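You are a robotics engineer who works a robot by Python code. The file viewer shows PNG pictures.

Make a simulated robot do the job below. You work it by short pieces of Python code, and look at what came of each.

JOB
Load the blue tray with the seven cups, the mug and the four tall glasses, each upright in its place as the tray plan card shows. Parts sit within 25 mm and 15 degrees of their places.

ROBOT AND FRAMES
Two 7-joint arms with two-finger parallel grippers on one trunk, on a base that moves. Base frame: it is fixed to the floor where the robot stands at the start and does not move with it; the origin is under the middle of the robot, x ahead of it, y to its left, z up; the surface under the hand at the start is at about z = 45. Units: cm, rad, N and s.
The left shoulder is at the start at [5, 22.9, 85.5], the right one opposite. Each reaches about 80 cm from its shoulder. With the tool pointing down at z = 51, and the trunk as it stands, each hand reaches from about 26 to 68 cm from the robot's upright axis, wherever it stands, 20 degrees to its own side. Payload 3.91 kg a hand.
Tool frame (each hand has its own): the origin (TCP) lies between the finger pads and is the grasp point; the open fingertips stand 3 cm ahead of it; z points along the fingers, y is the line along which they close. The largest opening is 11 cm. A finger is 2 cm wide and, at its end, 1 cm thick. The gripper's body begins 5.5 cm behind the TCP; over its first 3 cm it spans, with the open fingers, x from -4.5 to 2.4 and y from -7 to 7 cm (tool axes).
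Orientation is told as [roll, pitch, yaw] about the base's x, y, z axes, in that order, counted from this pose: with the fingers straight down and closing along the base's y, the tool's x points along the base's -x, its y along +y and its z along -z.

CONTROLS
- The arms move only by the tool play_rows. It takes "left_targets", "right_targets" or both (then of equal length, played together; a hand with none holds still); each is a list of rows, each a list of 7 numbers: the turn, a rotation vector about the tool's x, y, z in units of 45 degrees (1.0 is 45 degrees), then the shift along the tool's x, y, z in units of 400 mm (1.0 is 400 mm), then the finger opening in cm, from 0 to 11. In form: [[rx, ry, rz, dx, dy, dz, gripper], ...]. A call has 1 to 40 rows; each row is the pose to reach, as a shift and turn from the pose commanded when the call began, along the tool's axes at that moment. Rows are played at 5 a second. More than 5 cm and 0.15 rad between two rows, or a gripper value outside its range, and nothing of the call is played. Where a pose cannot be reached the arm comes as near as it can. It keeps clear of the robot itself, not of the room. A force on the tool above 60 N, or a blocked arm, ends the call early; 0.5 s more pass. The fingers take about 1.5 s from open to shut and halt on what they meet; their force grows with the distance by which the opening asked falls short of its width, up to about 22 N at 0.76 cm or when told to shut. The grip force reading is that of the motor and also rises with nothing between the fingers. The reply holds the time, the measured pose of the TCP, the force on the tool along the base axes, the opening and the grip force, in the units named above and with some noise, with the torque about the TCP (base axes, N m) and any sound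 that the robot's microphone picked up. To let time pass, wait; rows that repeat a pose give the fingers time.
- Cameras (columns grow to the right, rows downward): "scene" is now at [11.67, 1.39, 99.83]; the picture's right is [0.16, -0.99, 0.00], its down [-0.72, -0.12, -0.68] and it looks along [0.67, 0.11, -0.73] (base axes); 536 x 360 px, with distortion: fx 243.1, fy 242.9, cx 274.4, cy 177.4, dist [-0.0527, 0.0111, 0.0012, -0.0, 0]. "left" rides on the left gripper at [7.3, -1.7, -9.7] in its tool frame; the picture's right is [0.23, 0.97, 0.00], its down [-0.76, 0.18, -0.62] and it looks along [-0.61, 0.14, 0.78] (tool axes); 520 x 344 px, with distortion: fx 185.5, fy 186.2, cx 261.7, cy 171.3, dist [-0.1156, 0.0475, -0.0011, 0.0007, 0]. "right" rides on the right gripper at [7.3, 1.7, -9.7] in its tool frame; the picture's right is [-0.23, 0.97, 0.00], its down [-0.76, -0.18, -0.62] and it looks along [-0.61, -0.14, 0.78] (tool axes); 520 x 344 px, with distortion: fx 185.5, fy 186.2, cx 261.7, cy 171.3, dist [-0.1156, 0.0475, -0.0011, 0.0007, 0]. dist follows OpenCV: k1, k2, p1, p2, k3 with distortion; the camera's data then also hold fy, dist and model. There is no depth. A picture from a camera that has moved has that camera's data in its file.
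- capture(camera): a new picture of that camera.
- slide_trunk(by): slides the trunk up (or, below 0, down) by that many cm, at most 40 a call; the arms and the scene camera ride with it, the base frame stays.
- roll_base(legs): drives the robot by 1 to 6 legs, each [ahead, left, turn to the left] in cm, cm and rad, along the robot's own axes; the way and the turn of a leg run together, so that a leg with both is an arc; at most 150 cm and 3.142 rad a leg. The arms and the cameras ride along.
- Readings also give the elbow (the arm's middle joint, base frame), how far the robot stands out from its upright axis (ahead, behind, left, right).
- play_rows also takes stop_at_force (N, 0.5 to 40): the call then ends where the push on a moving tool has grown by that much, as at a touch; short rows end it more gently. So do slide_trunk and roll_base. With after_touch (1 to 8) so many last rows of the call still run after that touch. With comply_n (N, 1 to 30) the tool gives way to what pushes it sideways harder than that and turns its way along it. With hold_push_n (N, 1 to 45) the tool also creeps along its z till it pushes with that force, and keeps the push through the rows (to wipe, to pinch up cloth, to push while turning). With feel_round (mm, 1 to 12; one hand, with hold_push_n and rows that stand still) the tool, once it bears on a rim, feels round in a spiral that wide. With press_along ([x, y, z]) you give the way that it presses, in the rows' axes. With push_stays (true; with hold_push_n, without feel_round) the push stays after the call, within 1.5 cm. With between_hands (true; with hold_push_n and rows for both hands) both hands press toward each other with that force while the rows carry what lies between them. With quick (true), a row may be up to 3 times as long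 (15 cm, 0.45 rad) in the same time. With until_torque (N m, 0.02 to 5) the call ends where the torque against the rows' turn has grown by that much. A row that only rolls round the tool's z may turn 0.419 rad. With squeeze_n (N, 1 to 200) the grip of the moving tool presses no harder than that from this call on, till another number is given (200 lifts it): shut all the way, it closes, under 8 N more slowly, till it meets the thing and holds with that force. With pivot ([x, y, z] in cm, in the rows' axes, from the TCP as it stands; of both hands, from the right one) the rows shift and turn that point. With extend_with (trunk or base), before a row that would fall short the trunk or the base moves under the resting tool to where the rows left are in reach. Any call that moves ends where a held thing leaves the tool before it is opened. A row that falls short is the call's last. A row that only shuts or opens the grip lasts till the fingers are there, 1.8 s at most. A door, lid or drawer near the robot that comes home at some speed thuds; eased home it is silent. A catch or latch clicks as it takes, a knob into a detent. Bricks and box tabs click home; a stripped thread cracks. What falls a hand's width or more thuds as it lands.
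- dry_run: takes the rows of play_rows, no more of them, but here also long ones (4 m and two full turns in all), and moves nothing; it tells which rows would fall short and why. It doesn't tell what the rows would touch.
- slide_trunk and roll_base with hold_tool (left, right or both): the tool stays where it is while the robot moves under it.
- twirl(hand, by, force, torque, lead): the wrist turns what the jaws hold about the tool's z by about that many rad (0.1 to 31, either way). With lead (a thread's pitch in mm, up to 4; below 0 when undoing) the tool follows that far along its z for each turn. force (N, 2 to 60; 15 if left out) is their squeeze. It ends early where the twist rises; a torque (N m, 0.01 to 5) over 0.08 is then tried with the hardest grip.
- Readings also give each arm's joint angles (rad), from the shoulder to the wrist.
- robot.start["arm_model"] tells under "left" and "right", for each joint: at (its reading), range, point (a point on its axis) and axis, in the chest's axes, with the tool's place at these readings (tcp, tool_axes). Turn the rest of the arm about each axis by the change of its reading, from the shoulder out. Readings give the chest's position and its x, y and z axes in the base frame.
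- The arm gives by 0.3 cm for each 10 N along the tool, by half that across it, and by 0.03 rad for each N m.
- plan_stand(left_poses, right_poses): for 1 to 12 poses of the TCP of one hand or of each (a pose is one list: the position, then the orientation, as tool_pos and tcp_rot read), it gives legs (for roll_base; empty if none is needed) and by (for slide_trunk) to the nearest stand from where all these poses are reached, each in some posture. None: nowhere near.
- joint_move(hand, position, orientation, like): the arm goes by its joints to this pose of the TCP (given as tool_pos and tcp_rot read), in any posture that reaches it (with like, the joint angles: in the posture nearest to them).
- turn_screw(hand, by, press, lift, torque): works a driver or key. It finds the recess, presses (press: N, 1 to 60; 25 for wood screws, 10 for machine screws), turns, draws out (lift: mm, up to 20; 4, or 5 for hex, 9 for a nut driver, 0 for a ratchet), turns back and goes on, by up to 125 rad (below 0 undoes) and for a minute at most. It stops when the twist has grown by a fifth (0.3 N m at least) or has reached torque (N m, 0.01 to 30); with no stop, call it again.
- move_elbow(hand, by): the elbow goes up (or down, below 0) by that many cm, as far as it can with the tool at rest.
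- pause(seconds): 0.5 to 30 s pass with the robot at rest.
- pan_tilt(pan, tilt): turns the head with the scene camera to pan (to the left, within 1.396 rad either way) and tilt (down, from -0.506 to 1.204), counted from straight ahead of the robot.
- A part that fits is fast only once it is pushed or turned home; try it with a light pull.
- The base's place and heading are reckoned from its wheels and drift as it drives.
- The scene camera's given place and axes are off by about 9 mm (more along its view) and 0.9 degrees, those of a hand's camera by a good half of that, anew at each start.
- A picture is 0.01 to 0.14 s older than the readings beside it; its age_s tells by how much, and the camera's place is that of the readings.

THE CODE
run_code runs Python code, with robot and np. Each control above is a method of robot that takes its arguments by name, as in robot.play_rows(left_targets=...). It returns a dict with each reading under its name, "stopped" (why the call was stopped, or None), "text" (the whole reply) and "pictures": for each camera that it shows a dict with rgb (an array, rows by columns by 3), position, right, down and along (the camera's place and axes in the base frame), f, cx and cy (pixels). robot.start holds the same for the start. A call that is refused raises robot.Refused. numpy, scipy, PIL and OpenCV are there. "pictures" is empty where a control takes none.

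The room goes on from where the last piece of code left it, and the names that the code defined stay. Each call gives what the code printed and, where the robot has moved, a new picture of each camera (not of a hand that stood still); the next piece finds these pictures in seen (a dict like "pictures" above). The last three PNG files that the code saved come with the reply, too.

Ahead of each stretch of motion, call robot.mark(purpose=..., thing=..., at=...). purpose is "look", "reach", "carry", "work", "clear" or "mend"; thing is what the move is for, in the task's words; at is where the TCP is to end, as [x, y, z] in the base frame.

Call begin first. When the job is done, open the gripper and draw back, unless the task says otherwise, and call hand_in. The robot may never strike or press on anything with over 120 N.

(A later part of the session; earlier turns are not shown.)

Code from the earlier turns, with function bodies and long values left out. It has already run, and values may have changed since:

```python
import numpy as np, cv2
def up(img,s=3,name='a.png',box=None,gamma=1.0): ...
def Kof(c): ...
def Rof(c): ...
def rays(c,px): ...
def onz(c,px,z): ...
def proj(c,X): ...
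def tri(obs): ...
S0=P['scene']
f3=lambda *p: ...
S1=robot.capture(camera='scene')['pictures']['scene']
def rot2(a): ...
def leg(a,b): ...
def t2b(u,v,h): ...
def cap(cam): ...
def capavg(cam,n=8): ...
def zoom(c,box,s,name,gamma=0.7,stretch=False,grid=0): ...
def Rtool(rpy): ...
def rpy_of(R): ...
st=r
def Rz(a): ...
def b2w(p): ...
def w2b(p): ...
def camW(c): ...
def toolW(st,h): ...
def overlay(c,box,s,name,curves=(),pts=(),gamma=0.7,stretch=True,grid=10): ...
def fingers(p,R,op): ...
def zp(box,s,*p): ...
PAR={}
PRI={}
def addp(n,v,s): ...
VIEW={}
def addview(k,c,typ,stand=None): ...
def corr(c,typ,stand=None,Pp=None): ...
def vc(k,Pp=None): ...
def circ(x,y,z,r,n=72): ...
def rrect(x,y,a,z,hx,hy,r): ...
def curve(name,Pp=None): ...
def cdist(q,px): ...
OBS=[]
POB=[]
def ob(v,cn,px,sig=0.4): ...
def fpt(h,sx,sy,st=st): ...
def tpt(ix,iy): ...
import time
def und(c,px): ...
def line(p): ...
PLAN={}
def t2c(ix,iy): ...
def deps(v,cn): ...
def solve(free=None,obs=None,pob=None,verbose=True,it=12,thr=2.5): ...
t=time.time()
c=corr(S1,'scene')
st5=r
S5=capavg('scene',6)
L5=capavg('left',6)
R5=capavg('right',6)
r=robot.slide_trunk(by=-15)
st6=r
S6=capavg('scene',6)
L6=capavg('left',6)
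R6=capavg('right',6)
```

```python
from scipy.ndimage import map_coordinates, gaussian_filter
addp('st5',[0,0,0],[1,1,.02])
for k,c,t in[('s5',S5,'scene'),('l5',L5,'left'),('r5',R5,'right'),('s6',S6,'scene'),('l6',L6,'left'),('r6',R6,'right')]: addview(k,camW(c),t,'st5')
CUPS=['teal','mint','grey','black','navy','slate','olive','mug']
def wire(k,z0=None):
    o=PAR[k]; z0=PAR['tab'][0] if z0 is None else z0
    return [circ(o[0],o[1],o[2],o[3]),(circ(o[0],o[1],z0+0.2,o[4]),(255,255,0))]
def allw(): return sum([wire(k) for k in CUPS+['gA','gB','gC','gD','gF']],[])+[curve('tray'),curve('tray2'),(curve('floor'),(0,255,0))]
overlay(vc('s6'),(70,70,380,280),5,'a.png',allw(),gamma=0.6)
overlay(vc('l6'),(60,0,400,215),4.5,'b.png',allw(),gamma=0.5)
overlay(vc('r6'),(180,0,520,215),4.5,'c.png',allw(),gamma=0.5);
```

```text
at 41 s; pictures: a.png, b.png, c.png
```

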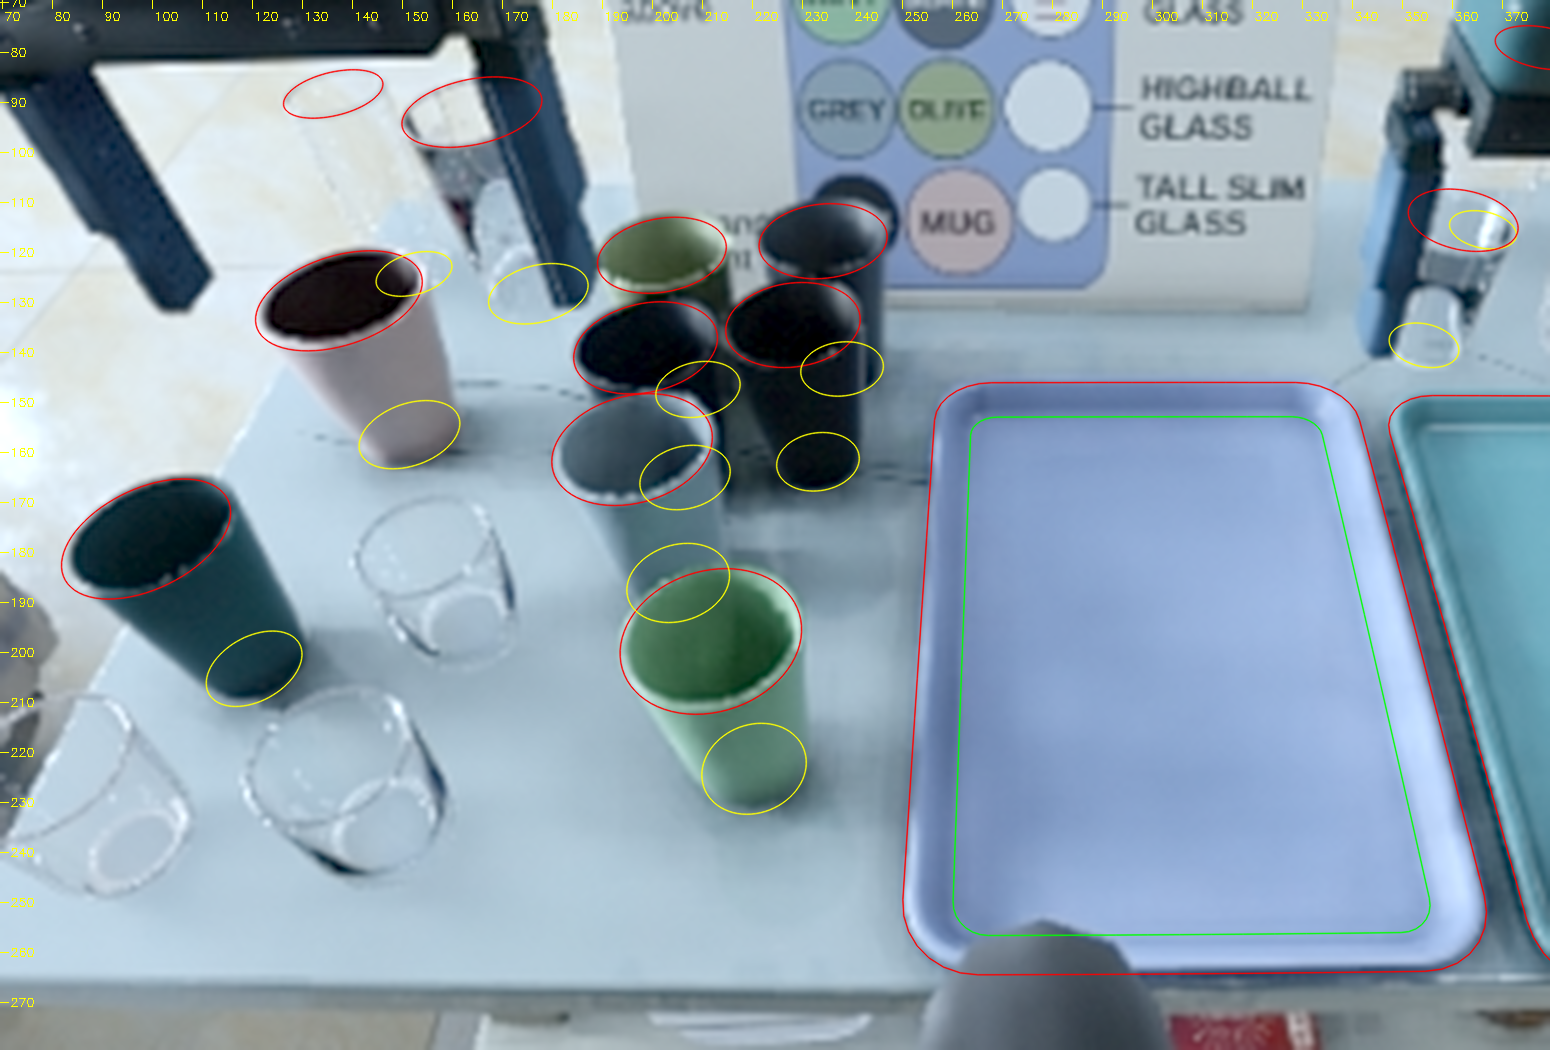

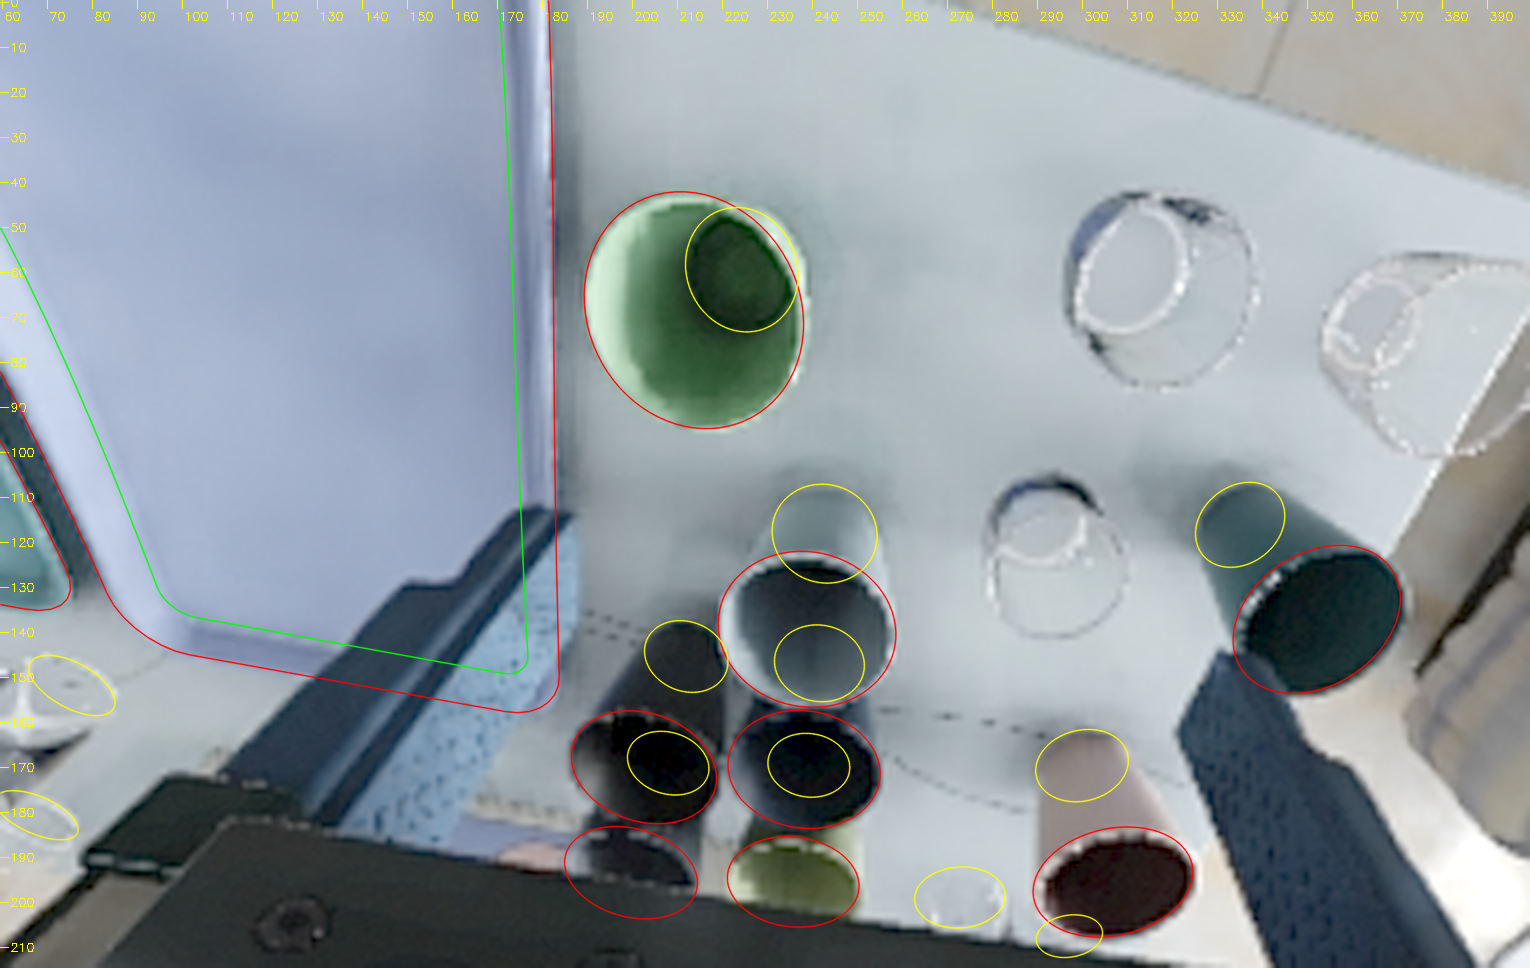

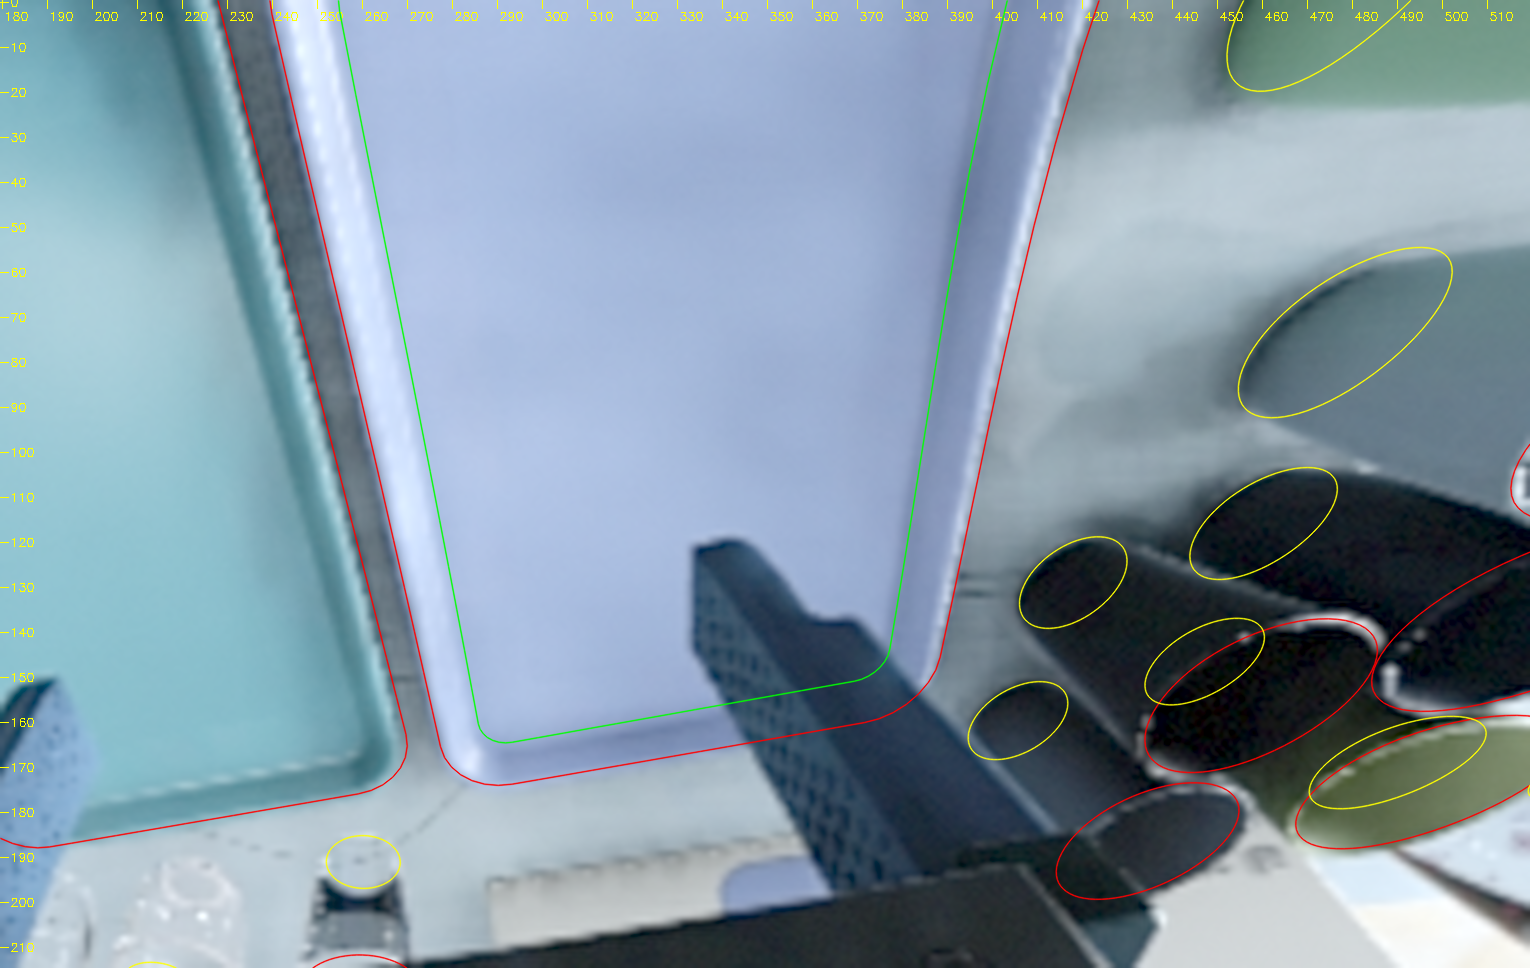

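```python
ONTRAY=set()
def rings(k,Pp=None,n=48):
    Pp=Pp or PAR; o=Pp[k]; z0=(Pp['floor'][0]-0.4 if k in ONTRAY else Pp['tab'][0])+0.3
    return np.vstack([circ(o[0],o[1],z0+(o[2]-z0)*t,o[4]+(o[3]-o[4])*t,n)[:-1] for t in(0,1)])
from scipy.spatial import ConvexHull
def hull3(c,X,dense=True):
    q=(X-c['position'])@Rof(c).T
    if q[:,2].min()<0.5: return None
    v=ConvexHull(q[:,:2]/q[:,2:]).vertices; Y=X[np.r_[v,v[0]]]; out=[]
    for a,b in zip(Y[:-1],Y[1:]):
        m=max(1,int(np.linalg.norm(a-b)/0.6)); out.append(np.linspace(a,b,m+1)[:-1])
    return np.vstack(out+[Y[:1]])
def box(x,y,z): return np.array([[a,b,c] for a in x for b in y for c in z],float)
def handmask(c,st,hands=('left','right'),own=None,stand=None):
    m=np.zeros(c['rgb'].shape[:2],np.uint8)
    for h in hands:
        p,R=toolW(st,h)
        if stand: e=PAR[stand]; p=Rz(e[2])@p+[e[0],e[1],0]; R=Rz(e[2])@R
        op=st[h+'_opening']/2
        bs=[box((-1.1,1.1),(s*op,s*(op+1.2)),(0,3.1)) for s in(1,-1)]+[box((-1.1,1.1),(s*op,s*(op+1.9)),(-5.5,0.6)) for s in(1,-1)]
        if h==own:
            cv2.fillPoly(m,[np.array([[0,190],[110,178],[420,212],[520,260],[520,344],[0,344]] if h=='left' else [[0,260],[100,226],[410,186],[520,190],[520,344],[0,344]],np.int32)],1)
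        else: bs+=[box((-4.5,4.5),(-7.3,7.3),(-22,-5.5)),box((4,10.5),(-4.5,4.5),(-15,-7.5))]
        for b in bs:
            Y=hull3(c,b@R.T+p)
            if Y is not None:
                q=np.clip(proj(c,Y),-2000,2000); cv2.fillPoly(m,[np.round(q).astype(np.int32)],1)
    return cv2.dilate(m,np.ones((7,7),np.uint8))
def edges(c,Y,mask,rng=2.5,step=3.0,thr=3.0):
    q=proj(c,Y); ok=np.isfinite(q).all(1); q=q[ok]
    s=np.r_[0,np.cumsum(np.linalg.norm(np.diff(q,axis=0),axis=1))]
    if s[-1]>5000: return np.zeros((0,2))
    t=np.arange(1,s[-1]-1,step); f=lambda t:np.c_[np.interp(t,s,q[:,0]),np.interp(t,s,q[:,1])]
    p=f(t); d=f(t+0.8)-f(t-0.8); d/=np.linalg.norm(d,axis=1,keepdims=True)+1e-9; nrm=np.c_[-d[:,1],d[:,0]]
    Hh,Ww=mask.shape; ins=(p[:,0]>4)&(p[:,0]<Ww-5)&(p[:,1]>4)&(p[:,1]<Hh-5); p,d,nrm=p[ins],d[ins],nrm[ins]
    vis=mask[np.round(p[:,1]).astype(int),np.round(p[:,0]).astype(int)]==0; p,d,nrm=p[vis],d[vis],nrm[vis]
    A=c.get('avg',c['rgb']).astype(float); u=np.arange(-rng-0.5,rng+0.51,0.25); out=[]
    if not len(p): return np.zeros((0,2))
    G=p[:,None,None]+u[None,:,None,None]*nrm[:,None,None]+np.array([-1,0,1.])[None,None,:,None]*d[:,None,None]
    V=np.stack([map_coordinates(A[...,ch],[G[...,1],G[...,0]],order=3,mode='nearest').mean(2) for ch in range(3)],-1)
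    g=np.linalg.norm(V[:,4:]-V[:,:-4],axis=2)/1.732; uu=u[2:-2]
    for i in range(len(p)):
        gi=g[i]*np.exp(-0.5*(uu/(rng*0.8))**2); pk=[j for j in range(1,len(uu)-1) if g[i,j]>=g[i,j-1] and g[i,j]>g[i,j+1]]
        if not pk: continue
        j=max(pk,key=lambda j:gi[j])
        if g[i,j]<thr: continue
        a,b,cc_=g[i,j-1:j+2]; out.append(p[i]+nrm[i]*(uu[j]+0.25*0.5*(a-cc_)/(a-2*b+cc_-1e-9)))
    return np.array(out).reshape(-1,2)
def objmask(c,ks,grow=2):
    m=np.zeros(c['rgb'].shape[:2],np.uint8)
    for k in ks:
        Y=hull3(c,rings(k))
        if Y is not None: cv2.fillPoly(m,[np.round(np.clip(proj(c,Y),-2000,2000)).astype(np.int32)],1)
    return cv2.dilate(m,np.ones((2*grow+1,2*grow+1),np.uint8))
_curve=curve;_deps=deps
def deps(v,cn):
    if isinstance(cn,str) and cn.startswith('sil:'): return _deps(v,'rim:'+cn[4:])|{'floor' if cn[4:] in ONTRAY else 'tab'}
    return _deps(v,cn)
def solve(free=None,obs=None,pob=None,verbose=True,it=12,thr=2.5):
    obs=OBS if obs is None else obs; pob=POB if pob is None else pob
    al=list(obs)+list(pob); D=[deps(o[0],o[1]) for o in al]
    free=free or [k for k in PAR if any(k in d for d in D)]
    keep=[i for i in range(len(al)) if D[i]&set(free)]; al=[al[i] for i in keep]; D=[D[i] for i in keep]
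    idx={};n=0
    for k in free: idx[k]=slice(n,n+len(PAR[k])); n+=len(PAR[k])
    def ev(Pp,I):
        cams={};cur={};out=[]
        for i in I:
            v,cn,px,sg=al[i]
            if v not in cams: cams[v]=vc(v,Pp)
            if isinstance(cn,str):
                if cn.startswith('sil:'): Y=hull3(cams[v],rings(cn[4:],Pp))
                else:
                    if cn not in cur: cur[cn]=curve(cn,Pp)
                    Y=cur[cn]
                out.append(cdist(proj(cams[v],Y),px)/sg)
            else: out.append((proj(cams[v],cn(Pp))[0]-px)/sg)
        return out
    for _ in range(it):
        rr=ev(PAR,range(len(al))); off=np.cumsum([0]+[len(x) for x in rr]); r0=np.concatenate(rr); J=np.zeros((len(r0),n))
        for k in free:
            I=[i for i in range(len(al)) if k in D[i]]
            for j in range(len(PAR[k])):
                h=min(PRI[k][1][j]*1e-3,1e-3); Pp=dict(PAR); Pp[k]=PAR[k].copy(); Pp[k][j]+=h
                for i,e in zip(I,ev(Pp,I)):
                    de=e-rr[i]; de[np.abs(de)>0.1]=0; J[off[i]:off[i+1],idx[k].start+j]=de/h
        w=1/(1+(r0/1.5)**2)**0.75; ps=np.concatenate([PRI[k][1] for k in free]); pe=np.concatenate([PAR[k]-PRI[k][0] for k in free])
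        A=J.T@(J*w[:,None])+np.diag(1/ps**2); dx=-np.linalg.solve(A,J.T@(w*r0)+pe/ps**2)
        for k in free: PAR[k]=PAR[k]+dx[idx[k]]
        sd=np.sqrt(np.diag(np.linalg.inv(A)))
        if np.abs(dx/sd).max()<0.1: break
    if verbose:
        rr=ev(PAR,range(len(al))); print('rms',np.sqrt(np.mean(np.concatenate(rr)**2)))
        for k in (free if verbose is True else verbose): print(k,np.round(PAR[k],3).tolist(),'+-',np.round(sd[idx[k]],2).tolist())
        for o,e in zip(al,rr):
            if np.sqrt(np.mean(e**2))>thr: print('  big',o[0],o[1] if isinstance(o[1],str) else o[2],np.sqrt(np.mean(e**2)))
def auto(v,st,ks,trays=('tray','tray2'),others=None,rng=2.5,sig=0.7,extra=None):
    c=vc(v); typ=VIEW[v]['typ']; others=ks if others is None else others
    hm=handmask(c,st,own=None if typ=='scene' else typ,stand=VIEW[v]['stand'])
    if typ=='scene' and st['head pan, tilt'][1]>0.8: hm[248:,246:312]=1; hm[282:,:]=1
    if extra is not None: hm=hm|extra
    out=[]; dist=lambda k:np.linalg.norm(PAR[k][:2]-c['position'][:2])
    for k in ks:
        Y=hull3(c,rings(k))
        if Y is None: continue
        px=edges(c,Y,hm|objmask(c,[o for o in others if o!=k and dist(o)<dist(k)+1]),rng)
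        if len(px)>3: out.append((v,'sil:'+k,px,sig))
    for t in trays:
        Y=curve(t); q=(Y-c['position'])@Rof(c).T; Y=Y.copy()
        good=(q[:,2]>0)&(np.hypot(q[:,0],q[:,1])<1.75*q[:,2]); ii=np.where(good)[0]
        pxs=[edges(c,Y[seg],hm|objmask(c,others),rng,step=7) for seg in np.split(ii,np.where(np.diff(ii)>1)[0]+1) if len(seg)>2]
        if pxs and sum(map(len,pxs))>3: out.append((v,t,np.vstack(pxs),sig*1.3))
    return out
OBS0=[o for o in OBS if not(o[0] in('s4','l4','r4') and o[1].split(':')[-1] in CUPS+['tray','tray2'])]
VS={'s4':st,'l4':st,'r4':st,'s5':st5,'l5':st5,'r5':st5,'s6':st6,'l6':st6,'r6':st6}
for k in CUPS[:7]: PRI[k][0][4]=2.35; PRI[k][1][4]=0.1
t=time.time()
for it in range(2):
    AO=sum([auto(v,s_,CUPS) for v,s_ in VS.items()],[]); OBS=OBS0+AO
    solve(it=6,verbose=it==1,thr=1.8)
print(time.time()-t)
def show(v,box_,s,name,ks=CUPS,gamma=0.5,extra=()):
    c=vc(v); cs=[hull3(c,rings(k)) for k in ks]; cs=[x for x in cs if x is not None]+[curve('rim:'+k) for k in ks]+[curve('tray'),(curve('floor'),(0,255,0))]+list(extra)
    return overlay(c,box_,s,name,cs,np.vstack([o[2] for o in OBS if o[0]==v]+[np.zeros((0,2))]),gamma=gamma)
show('l6',(60,0,400,215),4.5,'b.png');show('s6',(70,70,380,280),5,'a.png');
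```

```text
rms 0.9106366267995232
c_scene [-0.044, 0.652, 0.875, 0.004, 0.003, -0.001] +- [0.07, 0.07, 0.08, 0.0, 0.0, 0.0]
c_left [-0.105, 0.281, -0.162, 0.013, -0.009, -0.005] +- [0.03, 0.04, 0.08, 0.0, 0.0, 0.0]
c_right [-0.02, -0.312, -0.197, 0.006, 0.001, 0.008] +- [0.03, 0.04, 0.09, 0.0, 0.0, 0.0]
fing [0.96, 2.998, 0.168] +- [0.02, 0.05, 0.03]
tab [44.76, 37.969, 41.146, -63.956, 0.017, 96.482] +- [0.1, 0.11, 0.17, 0.17, 0.0, 0.17]
tray [55.609, -11.073, 0.013, 46.368, 17.323, 11.905, 3.215] +- [0.07, 0.04, 0.0, 0.1, 0.03, 0.02, 0.08]
tray2 [54.672, -36.664, 0.005] +- [0.08, 0.05, 0.0]
floor [45.68, 15.455, 9.971, 1.499] +- [0.17, 0.09, 0.08, 0.3]
mint [48.39, 8.152, 54.939, 3.416, 2.498] +- [0.06, 0.03, 0.1, 0.01, 0.02]
grey [59.183, 13.627, 54.914, 3.5, 2.459] +- [0.07, 0.04, 0.1, 0.01, 0.02]
teal [53.826, 34.095, 54.784, 3.533, 2.424] +- [0.08, 0.06, 0.1, 0.02, 0.03]
mug [69.938, 31.41, 55.373, 4.05, 2.627] +- [0.09, 0.07, 0.1, 0.02, 0.03]
navy [66.43, 14.71, 54.962, 3.486, 2.386] +- [0.08, 0.05, 0.1, 0.02, 0.04]
black [67.9, 7.559, 54.984, 3.558, 2.333] +- [0.07, 0.05, 0.1, 0.02, 0.03]
olive [74.148, 15.392, 55.078, 3.379, 2.34] +- [0.1, 0.07, 0.1, 0.03, 0.09]
slate [75.565, 6.955, 54.969, 3.492, 2.37] +- [0.1, 0.06, 0.12, 0.04, 0.06]
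st0 [3.149, 1.874, -0.077] +- [0.17, 0.12, 0.0]
st3 [0.16, 1.911, -0.045] +- [0.19, 0.29, 0.0]
gA [90.971, -35.486, 58.259, 2.843, 2.287] +- [0.14, 0.11, 0.11, 0.03, 0.03]
gB [87.075, -44.99, 56.878, 3.047, 2.396] +- [0.14, 0.11, 0.1, 0.03, 0.04]
gC [78.495, -28.812, 54.188, 3.056, 2.124] +- [0.15, 0.1, 0.14, 0.03, 0.06]
gF [83.21, 27.668, 58.394, 3.897, 3.391] +- [0.12, 0.11, 0.11, 0.04, 0.17]
gD [85.339, 36.699, 58.452, 2.805, 2.725] +- [0.13, 0.12, 0.11, 0.04, 0.13]
st5 [-0.172, 0.049, 0.0] +- [0.02, 0.04, 0.0]
  big l0 rim:gA 3.9519039868679484
  big l0 base:gA 2.540665895901996
  big l0 rim:gB 3.920783251644241
  big l0 base:gB 2.667268198020768
  big l0 rim:gC 3.6479745799340115
  big s0 base:gF 4.004410641912825
  big s4 [116.44 288.06] 2.064138283942745
63.25056076049805
at 41 s; pictures: b.png, a.png
```

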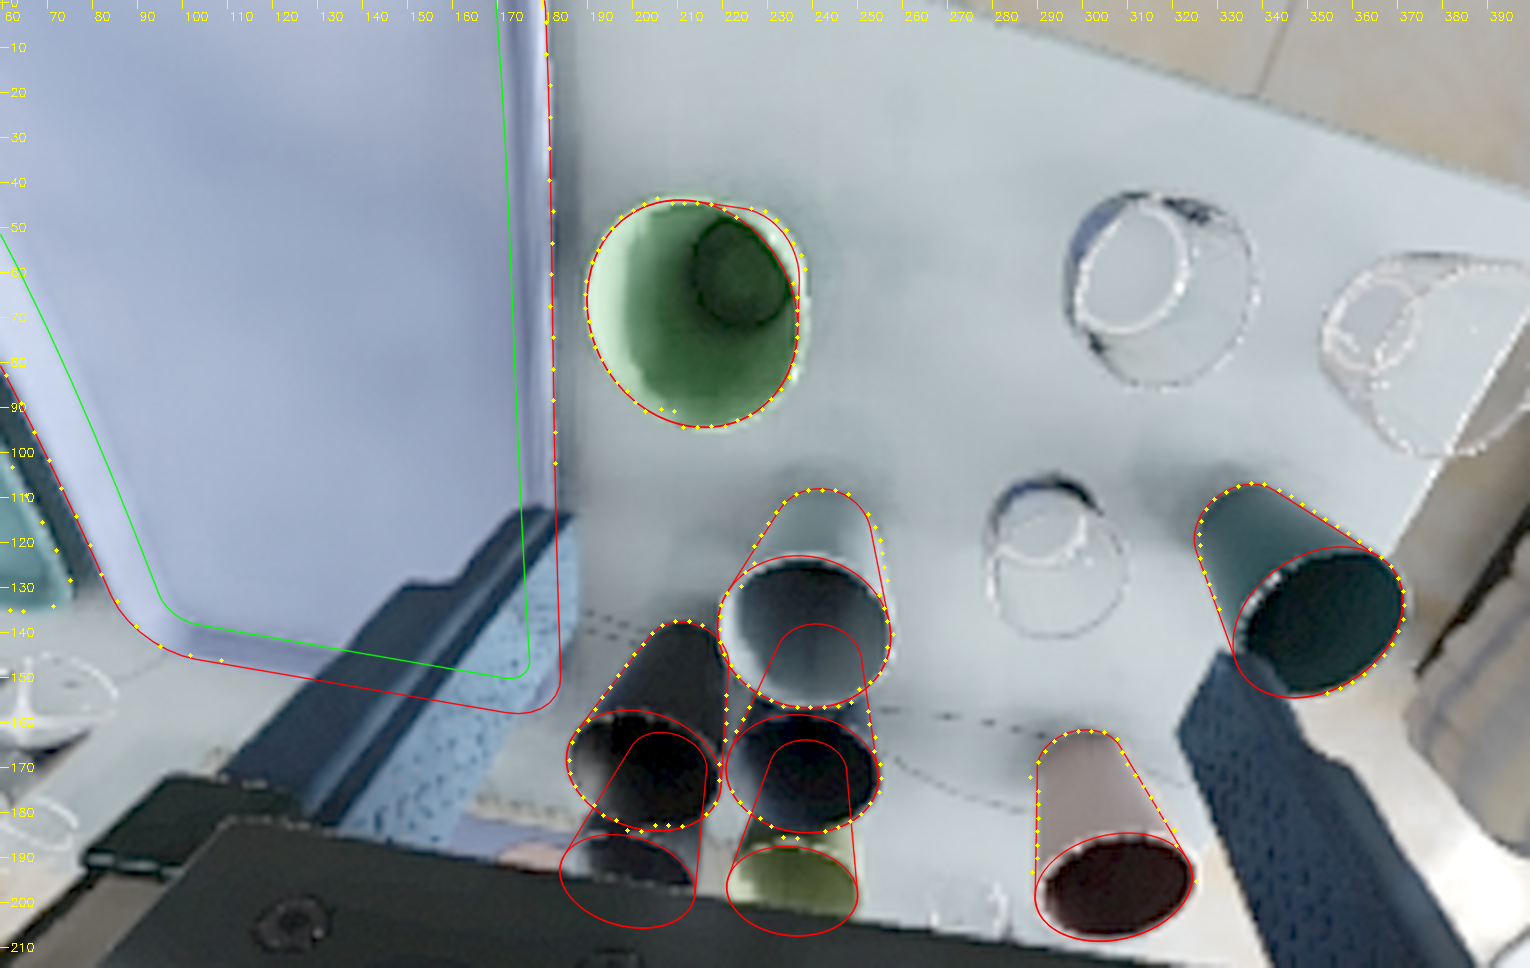

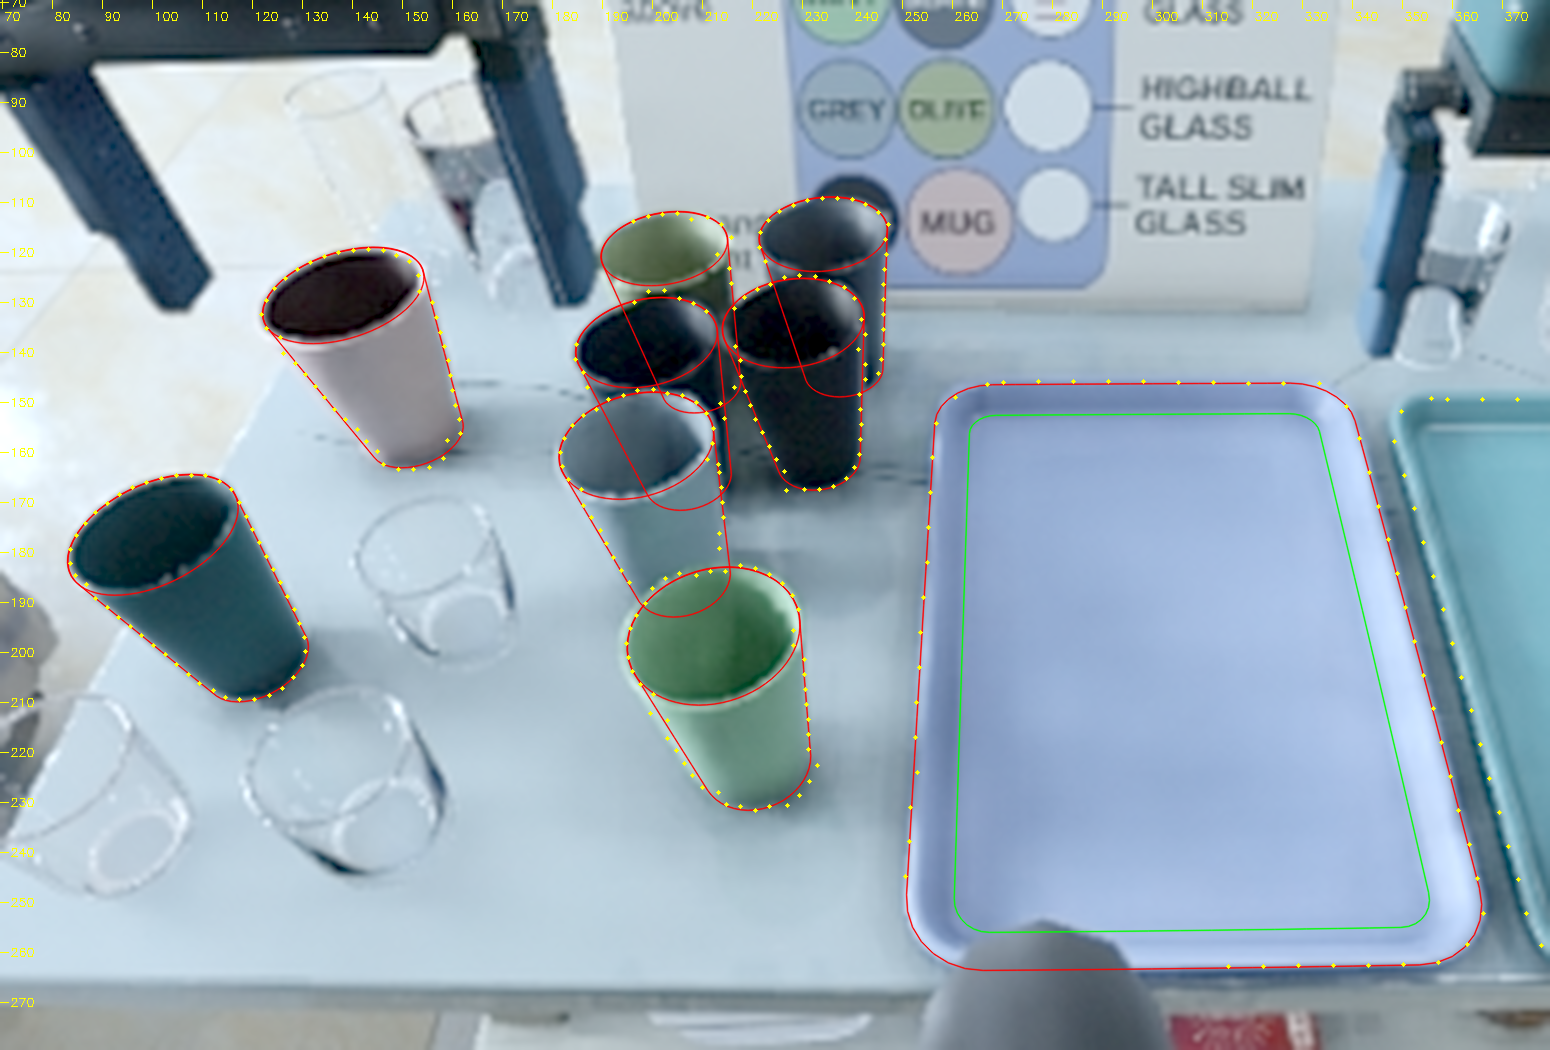

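```python
def samp(c,X):
    q=proj(c,X); A=c.get('avg',c['rgb']).astype(float)
    return np.stack([map_coordinates(A[...,ch],[q[:,1],q[:,0]],order=3,mode='nearest') for ch in range(3)],-1)
for v in('s5','s6','l4','l6'):
    c=vc(v)
    for k in('navy','black','slate','grey','teal'):
        o=PAR[k]; d=o[:2]-c['position'][:2]; d/=np.linalg.norm(d); n_=np.array([-d[1],d[0]])
        X=np.array([[*(o[:2]+2.9*(np.cos(a)*d+np.sin(a)*n_)),o[2]-z] for a in np.linspace(-.8,.8,9) for z in(0.6,1,1.5)])
        print(v,k,samp(c,X).mean(0),end=' | ')
    print()
def t2w(p,z=45.2): 
    p=np.array(p,float).reshape(-1,2); t=PAR['tray']; return np.c_[p@rot2(t[2]).T+t[:2],np.full(len(p),z)]
def w2t(p): t=PAR['tray']; return (np.array(p,float)[...,:2]-t[:2])@rot2(t[2])
import matplotlib; matplotlib.use('Agg'); import matplotlib.pyplot as plt
fig,ax=plt.subplots(2,2,figsize=(14,9)); ax=ax.ravel()
for a,(axis,sg,vs) in zip(ax,[(1,1,['r6','s6','l6','r5','s5']),(1,-1,['r6','s6','l6','r5','s5']),(0,1,['r6','s6','r5','s5']),(0,-1,['r4','l4','s4'])]):
    u=np.arange(8,12.6,0.05) if axis==1 else np.arange(13.4,18,0.05)
    for v in vs:
        pr=0
        for w in (np.linspace(-4,4,15) if axis==1 else np.linspace(-8,-3,15)):
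            p=np.c_[np.full(len(u),w),sg*u] if axis==1 else np.c_[sg*u,np.full(len(u),w)]
            pr=pr+samp(vc(v),t2w(p,45.15)).mean(1)
        a.plot(u,pr/pr[0],label=v+str(np.round(vc(v)['position'])))
    a.legend();a.grid();a.set_title(str((axis,sg)))
plt.savefig('a.png')
zoom(S6,(180,15,345,140),9,'b.png',0.8,True)
zoom(S5,(140,115,200,170),16,'c.png',1.3,True,10);
```

```text
s5 navy [1.09 2.73 4.8 ] | s5 black [1.52 2.22 3.06] | s5 slate [10.66 15.19 20.6 ] | s5 grey [21.08 32.29 40.64] | s5 teal [ 2.17  8.04 10.63] | 
s6 navy [1.88 3.53 5.67] | s6 black [2.65 3.59 4.69] | s6 slate [13.75 18.95 24.31] | s6 grey [17.47 27.41 34.79] | s6 teal [ 2.12  7.6  10.09] | 
l4 navy [3.21 4.45 5.8 ] | l4 black [5.87 6.05 6.33] | l4 slate [20.01 23.15 26.93] | l4 grey [30.38 38.82 43.57] | l4 teal [1.36 4.65 5.27] | 
l6 navy [4.09 5.99 8.11] | l6 black [7.76 8.29 8.42] | l6 slate [6.56 8.17 8.39] | l6 grey [24.55 32.16 36.52] | l6 teal [2.39 6.6  7.1 ] | 
Traceback (most recent call last):
  File "code21", line 15, in <module>
    import matplotlib; matplotlib.use('Agg'); import matplotlib.pyplot as plt
    ^^^^^^^^^^^^^^^^^
ModuleNotFoundError: No module named 'matplotlib'
at 41 s; pictures: none, as the robot has not moved
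```

```python
for axis,sg,vs in [(1,1,['r6','s6','r5']),(1,-1,['r6','s6','l6','r5']),(0,1,['r6','s6','r5']),(0,-1,['r4','l4'])]:
    u=np.arange(8.6,12.3,0.2) if axis==1 else np.arange(14,17.7,0.2)
    print(axis,sg,'   ',' '.join('%4.1f'%x for x in u))
    for v in vs:
        pr=0
        for w in (np.linspace(-4,4,15) if axis==1 else np.linspace(-8,-3,15)):
            p=np.c_[np.full(len(u),w),sg*u] if axis==1 else np.c_[sg*u,np.full(len(u),w)]
            pr=pr+samp(vc(v),t2w(p,45.1)).mean(1)
        print('  ',v,'  ',' '.join('%4.0f'%x for x in 100*pr/pr[0]),np.round(vc(v)['position']))
zoom(S6,(180,15,345,140),9,'b.png',0.8,True)
zoom(S5,(140,115,200,170),16,'c.png',1.3,True,10);
```

```text
1 1      8.6  8.8  9.0  9.2  9.4  9.6  9.8 10.0 10.2 10.4 10.6 10.8 11.0 11.2 11.4 11.6 11.8 12.0 12.2
   r6     100   99   99   98   97   95   91   81   73   70   68   69   73   76   77   79   81   83   96 [ 45. -21.  79.]
   s6     100   99   97   96   94   93   92   86   76   71   72   75   78   82   92  111  125  117   95 [20. -5. 94.]
   r5     100   99   99   98   96   93   87   78   70   66   65   68   71   73   74   76   83  104  123 [ 45. -21.  94.]
1 -1      8.6  8.8  9.0  9.2  9.4  9.6  9.8 10.0 10.2 10.4 10.6 10.8 11.0 11.2 11.4 11.6 11.8 12.0 12.2
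   r6     100  100  100  100   99   98   97   99  106  118  128  129  130  132  133  122  105   77   44 [ 45. -21.  79.]
   s6     100  100  100   99   98   97   97  100  105  112  119  124  126  127  129  131  129  121  106 [20. -5. 94.]
   l6     100  100  101  101  101  100  102  106  110  114  122  130  132  132  133  133  133  134  135 [42. 13. 84.]
   r5     100  100  100  100   99   98   97   99  106  117  124  125  125  127  123  111   91   65   43 [ 45. -21.  94.]
0 1     14.0 14.2 14.4 14.6 14.8 15.0 15.2 15.4 15.6 15.8 16.0 16.2 16.4 16.6 16.8 17.0 17.2 17.4 17.6
   r6     100  100   99   97   96   93   91   89   87   83   79   74   69   65   64   66   68   70   72 [ 45. -21.  79.]
   s6     100   99   98   96   94   92   91   89   86   84   82   79   73   68   66   66   67   69   70 [20. -5. 94.]
   r5     100   99   98   97   96   94   93   91   89   85   81   76   72   70   70   71   73   75   77 [ 45. -21.  94.]
0 -1     14.0 14.2 14.4 14.6 14.8 15.0 15.2 15.4 15.6 15.8 16.0 16.2 16.4 16.6 16.8 17.0 17.2 17.4 17.6
   r4     100   99   99   98   96   94   92   90   89   89   91   93   96  100  103   99   71   55   76 [ 37. -17.  94.]
   l4     100   99   99   98   97   97   96   94   90   88   87   89   93   96   99  104   95   61   38 [34. 18. 99.]
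at 41 s; pictures: b.png, c.png
```

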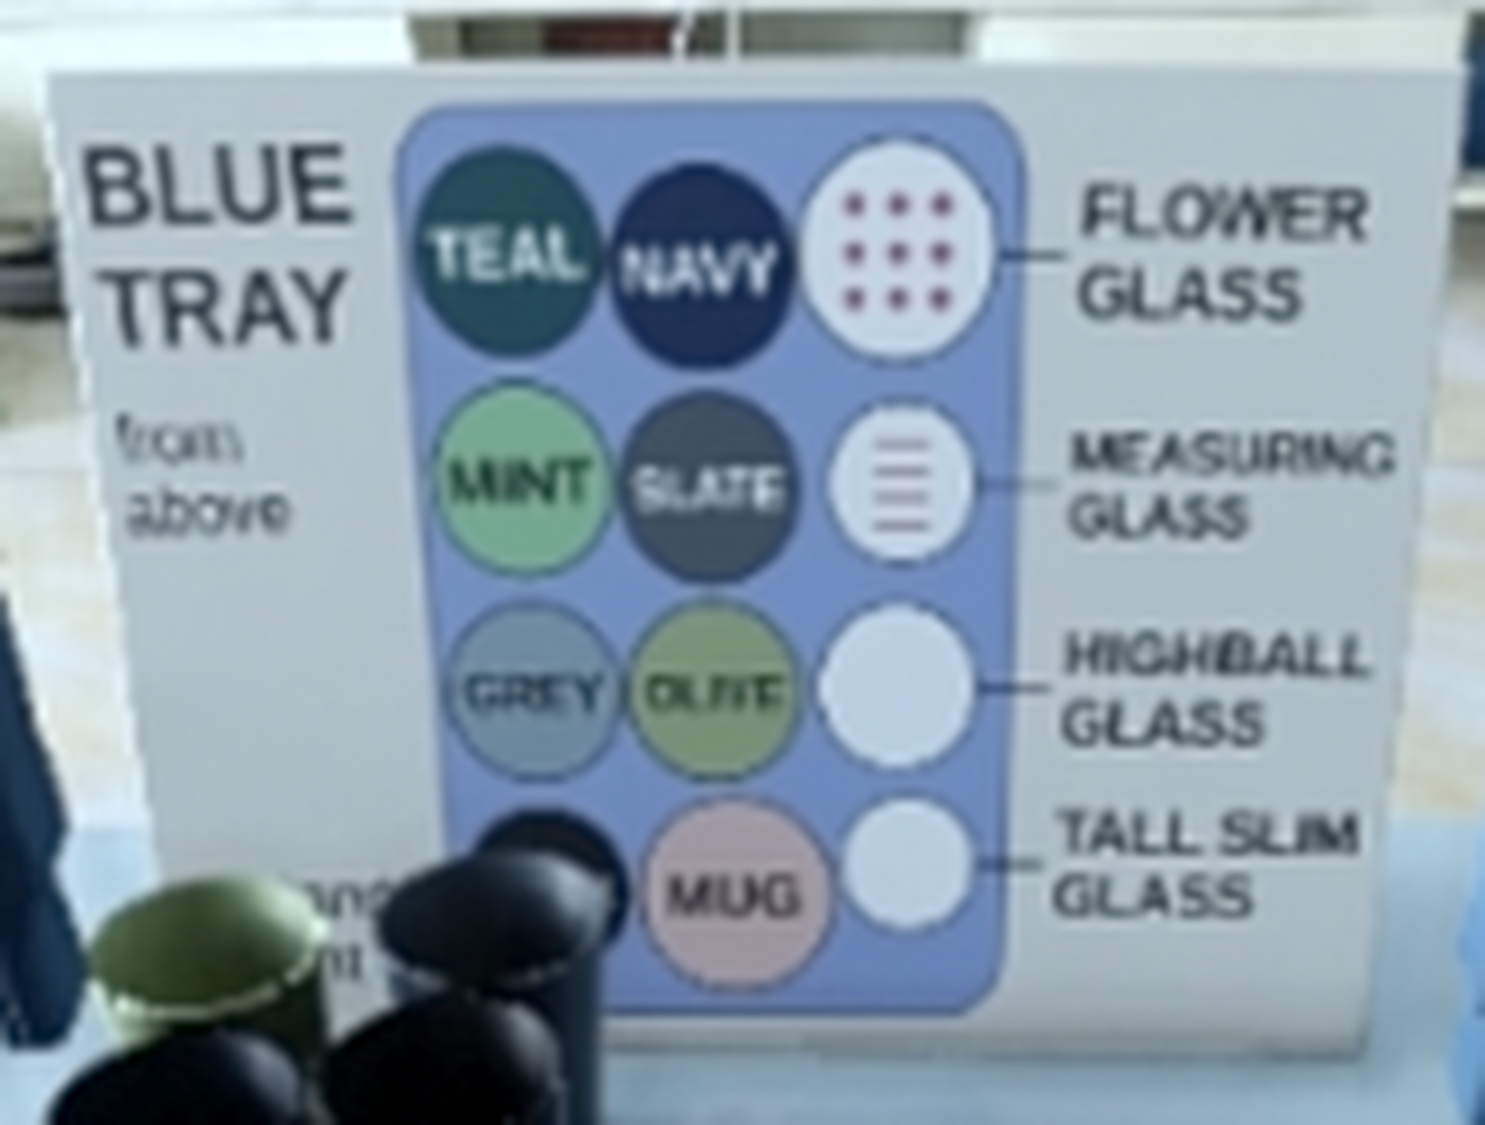

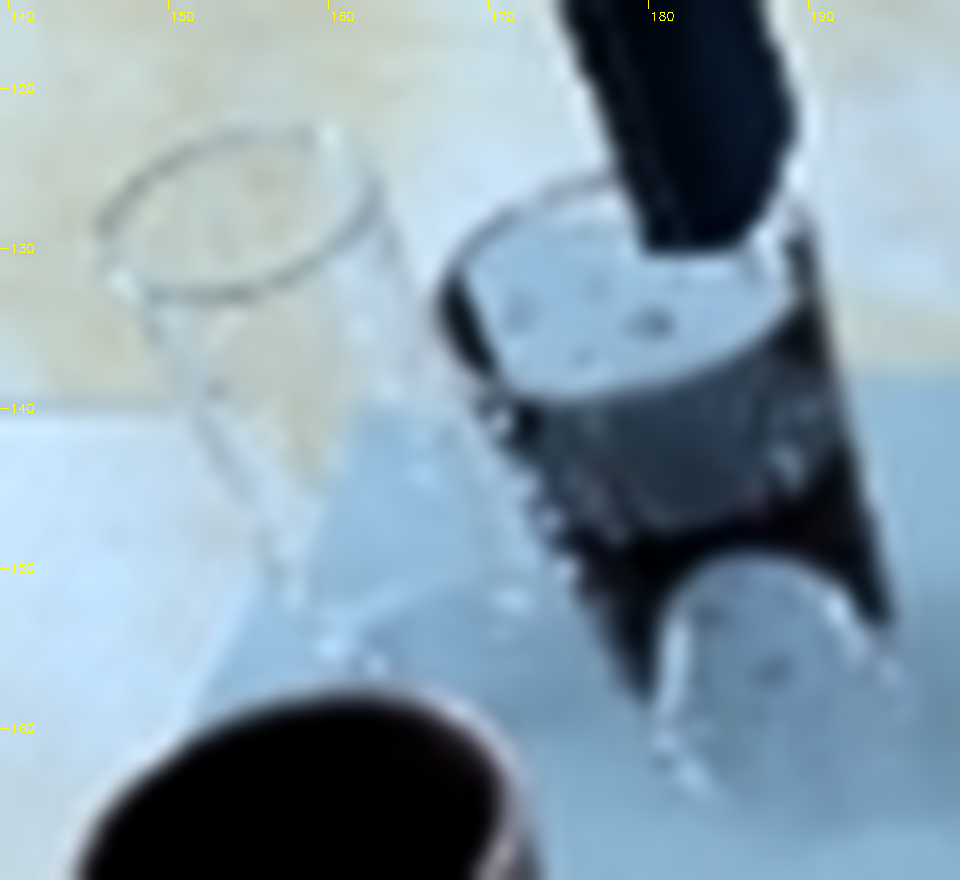

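```python
bC=(180,15)
Ls=[line(und(S6,zp(bC,9,*p))) for p in[(392,180,416,520,441,820),(460,102,700,101,960,100),(1029,170,1017,550,1003,940),(640,1014,800,1014,940,1014)]]
cs=[np.cross(Ls[i],Ls[(i+1)%4]) for i in range(4)]; cs=np.array([c[:2]/c[2] for c in cs]); HX,HY=17.33,11.93
H=cv2.getPerspectiveTransform(cs.astype(np.float32),np.float32([[HX,HY],[HX,-HY],[-HX,-HY],[-HX,HY]]))
cc={'teal':(508,251,97),'navy':(703,266,96),'flower':(898,248,99),'mint':(523,480,92),'slate':(710,487,92),'meas':(902,481,75),'grey':(535,688,89),'olive':(715,689,89),'high':(897,686,80),'black':(548,892,84),'mug':(737,894,97),'slim':(909,864,67)}
for k,(x,y,rr) in cc.items():
    p=cv2.perspectiveTransform(und(S6,zp(bC,9,x,y,x-rr,y,x+rr,y)).reshape(-1,1,2),H).reshape(-1,2)
    n_=np.array([*p[0],np.linalg.norm(p[1]-p[2])/2]); print(k,n_,PLAN[k]); PLAN[k]=0.65*n_+0.35*PLAN[k]
from scipy.optimize import minimize
names=list(PLAN); RT={k:3.53 for k in names}; RB={k:2.2 for k in names}
RT.update(mug=4.1,flower=3.85,meas=2.95,high=3.15,slim=2.9); RB.update(mug=2.6,flower=3.2,meas=2.6,high=2.4,slim=2.3)
P0=np.array([PLAN[k][:2] for k in names]); rt=np.array([RT[k] for k in names]); rb=np.array([RB[k] for k in names])
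def gaps(X): 
    i,j=np.triu_indices(12,1); return np.linalg.norm(X[i]-X[j],axis=1)-rt[i]-rt[j],i,j
def cost(x):
    X=x.reshape(-1,2); g,_,_=gaps(X); d=np.linalg.norm(X-P0,axis=1)
    return np.exp(-g/0.25).sum()*3+0.05*(d**2).sum()+20*(np.maximum(d-0.95,0)**2).sum()+100*(np.maximum(np.abs(X)+rb[:,None]-[15.4,10.05],0)**2).sum()
X=minimize(cost,P0.ravel()).x.reshape(-1,2); TGT={k:X[i] for i,k in enumerate(names)}
for i,k in enumerate(names): print(k,X[i],np.round(np.linalg.norm(X[i]-P0[i]),2),t2w(X[i])[0,:2])
g,i,j=gaps(X); print([(names[a],names[b],round(float(x),2)) for x,a,b in zip(g,i,j) if x<1.3])
```

```text
teal [12.38  7.7   3.68] [12.52  7.89  3.53]
navy [11.83  0.32  3.64] [11.92  0.53  3.59]
flower [12.43 -7.07  3.74] [12.54 -7.04  3.81]
mint [4.3  7.62 3.64] [4.39 8.03 3.62]
slate [4.01 0.25 3.63] [4.06 0.41 3.54]
meas [ 4.22 -7.32  2.95] [ 4.16 -7.27  3.01]
grey [-3.61  7.61  3.66] [-3.66  8.06  3.62]
olive [-3.68  0.23  3.65] [-3.73  0.44  3.54]
high [-3.56 -7.22  3.27] [-3.5  -7.11  3.22]
black [-11.99   7.57   3.59] [-11.99   7.81   3.53]
mug [-12.09  -0.51   4.14] [-12.17  -0.16   4.07]
slim [-10.82  -7.82   2.84] [-10.89  -7.65   2.77]
teal [13.2   7.87] 0.78 [68.7  -3.02]
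navy [12.8   0.61] 0.96 [ 68.4 -10.3]
flower [11.52 -6.88] 0.96 [ 67.22 -17.79]
mint [4.78 7.85] 0.46 [60.28 -3.16]
slate [ 4.38 -0.09] 0.53 [ 59.99 -11.1 ]
meas [ 3.74 -7.45] 0.48 [ 59.45 -18.47]
grey [-3.54  7.85] 0.12 [51.96 -3.27]
olive [-3.95 -0.08] 0.46 [ 51.66 -11.21]
high [-3.38 -7.65] 0.49 [ 52.33 -18.77]
black [-11.89   7.85] 0.22 [43.62 -3.38]
mug [-12.8   -0.43] 0.69 [ 42.81 -11.67]
slim [-10.46  -7.75] 0.38 [ 45.25 -18.97]
[('teal', 'navy', 0.22), ('navy', 'flower', 0.21), ('flower', 'meas', 1.0), ('mint', 'slate', 0.89), ('mint', 'grey', 1.26), ('slate', 'meas', 0.91), ('slate', 'olive', 1.28), ('meas', 'high', 1.02), ('grey', 'olive', 0.88), ('grey', 'black', 1.29), ('olive', 'high', 0.91), ('olive', 'mug', 1.23), ('high', 'slim', 1.03), ('black', 'mug', 0.7), ('mug', 'slim', 0.69)]
at 41 s; pictures: none, as the robot has not moved
```

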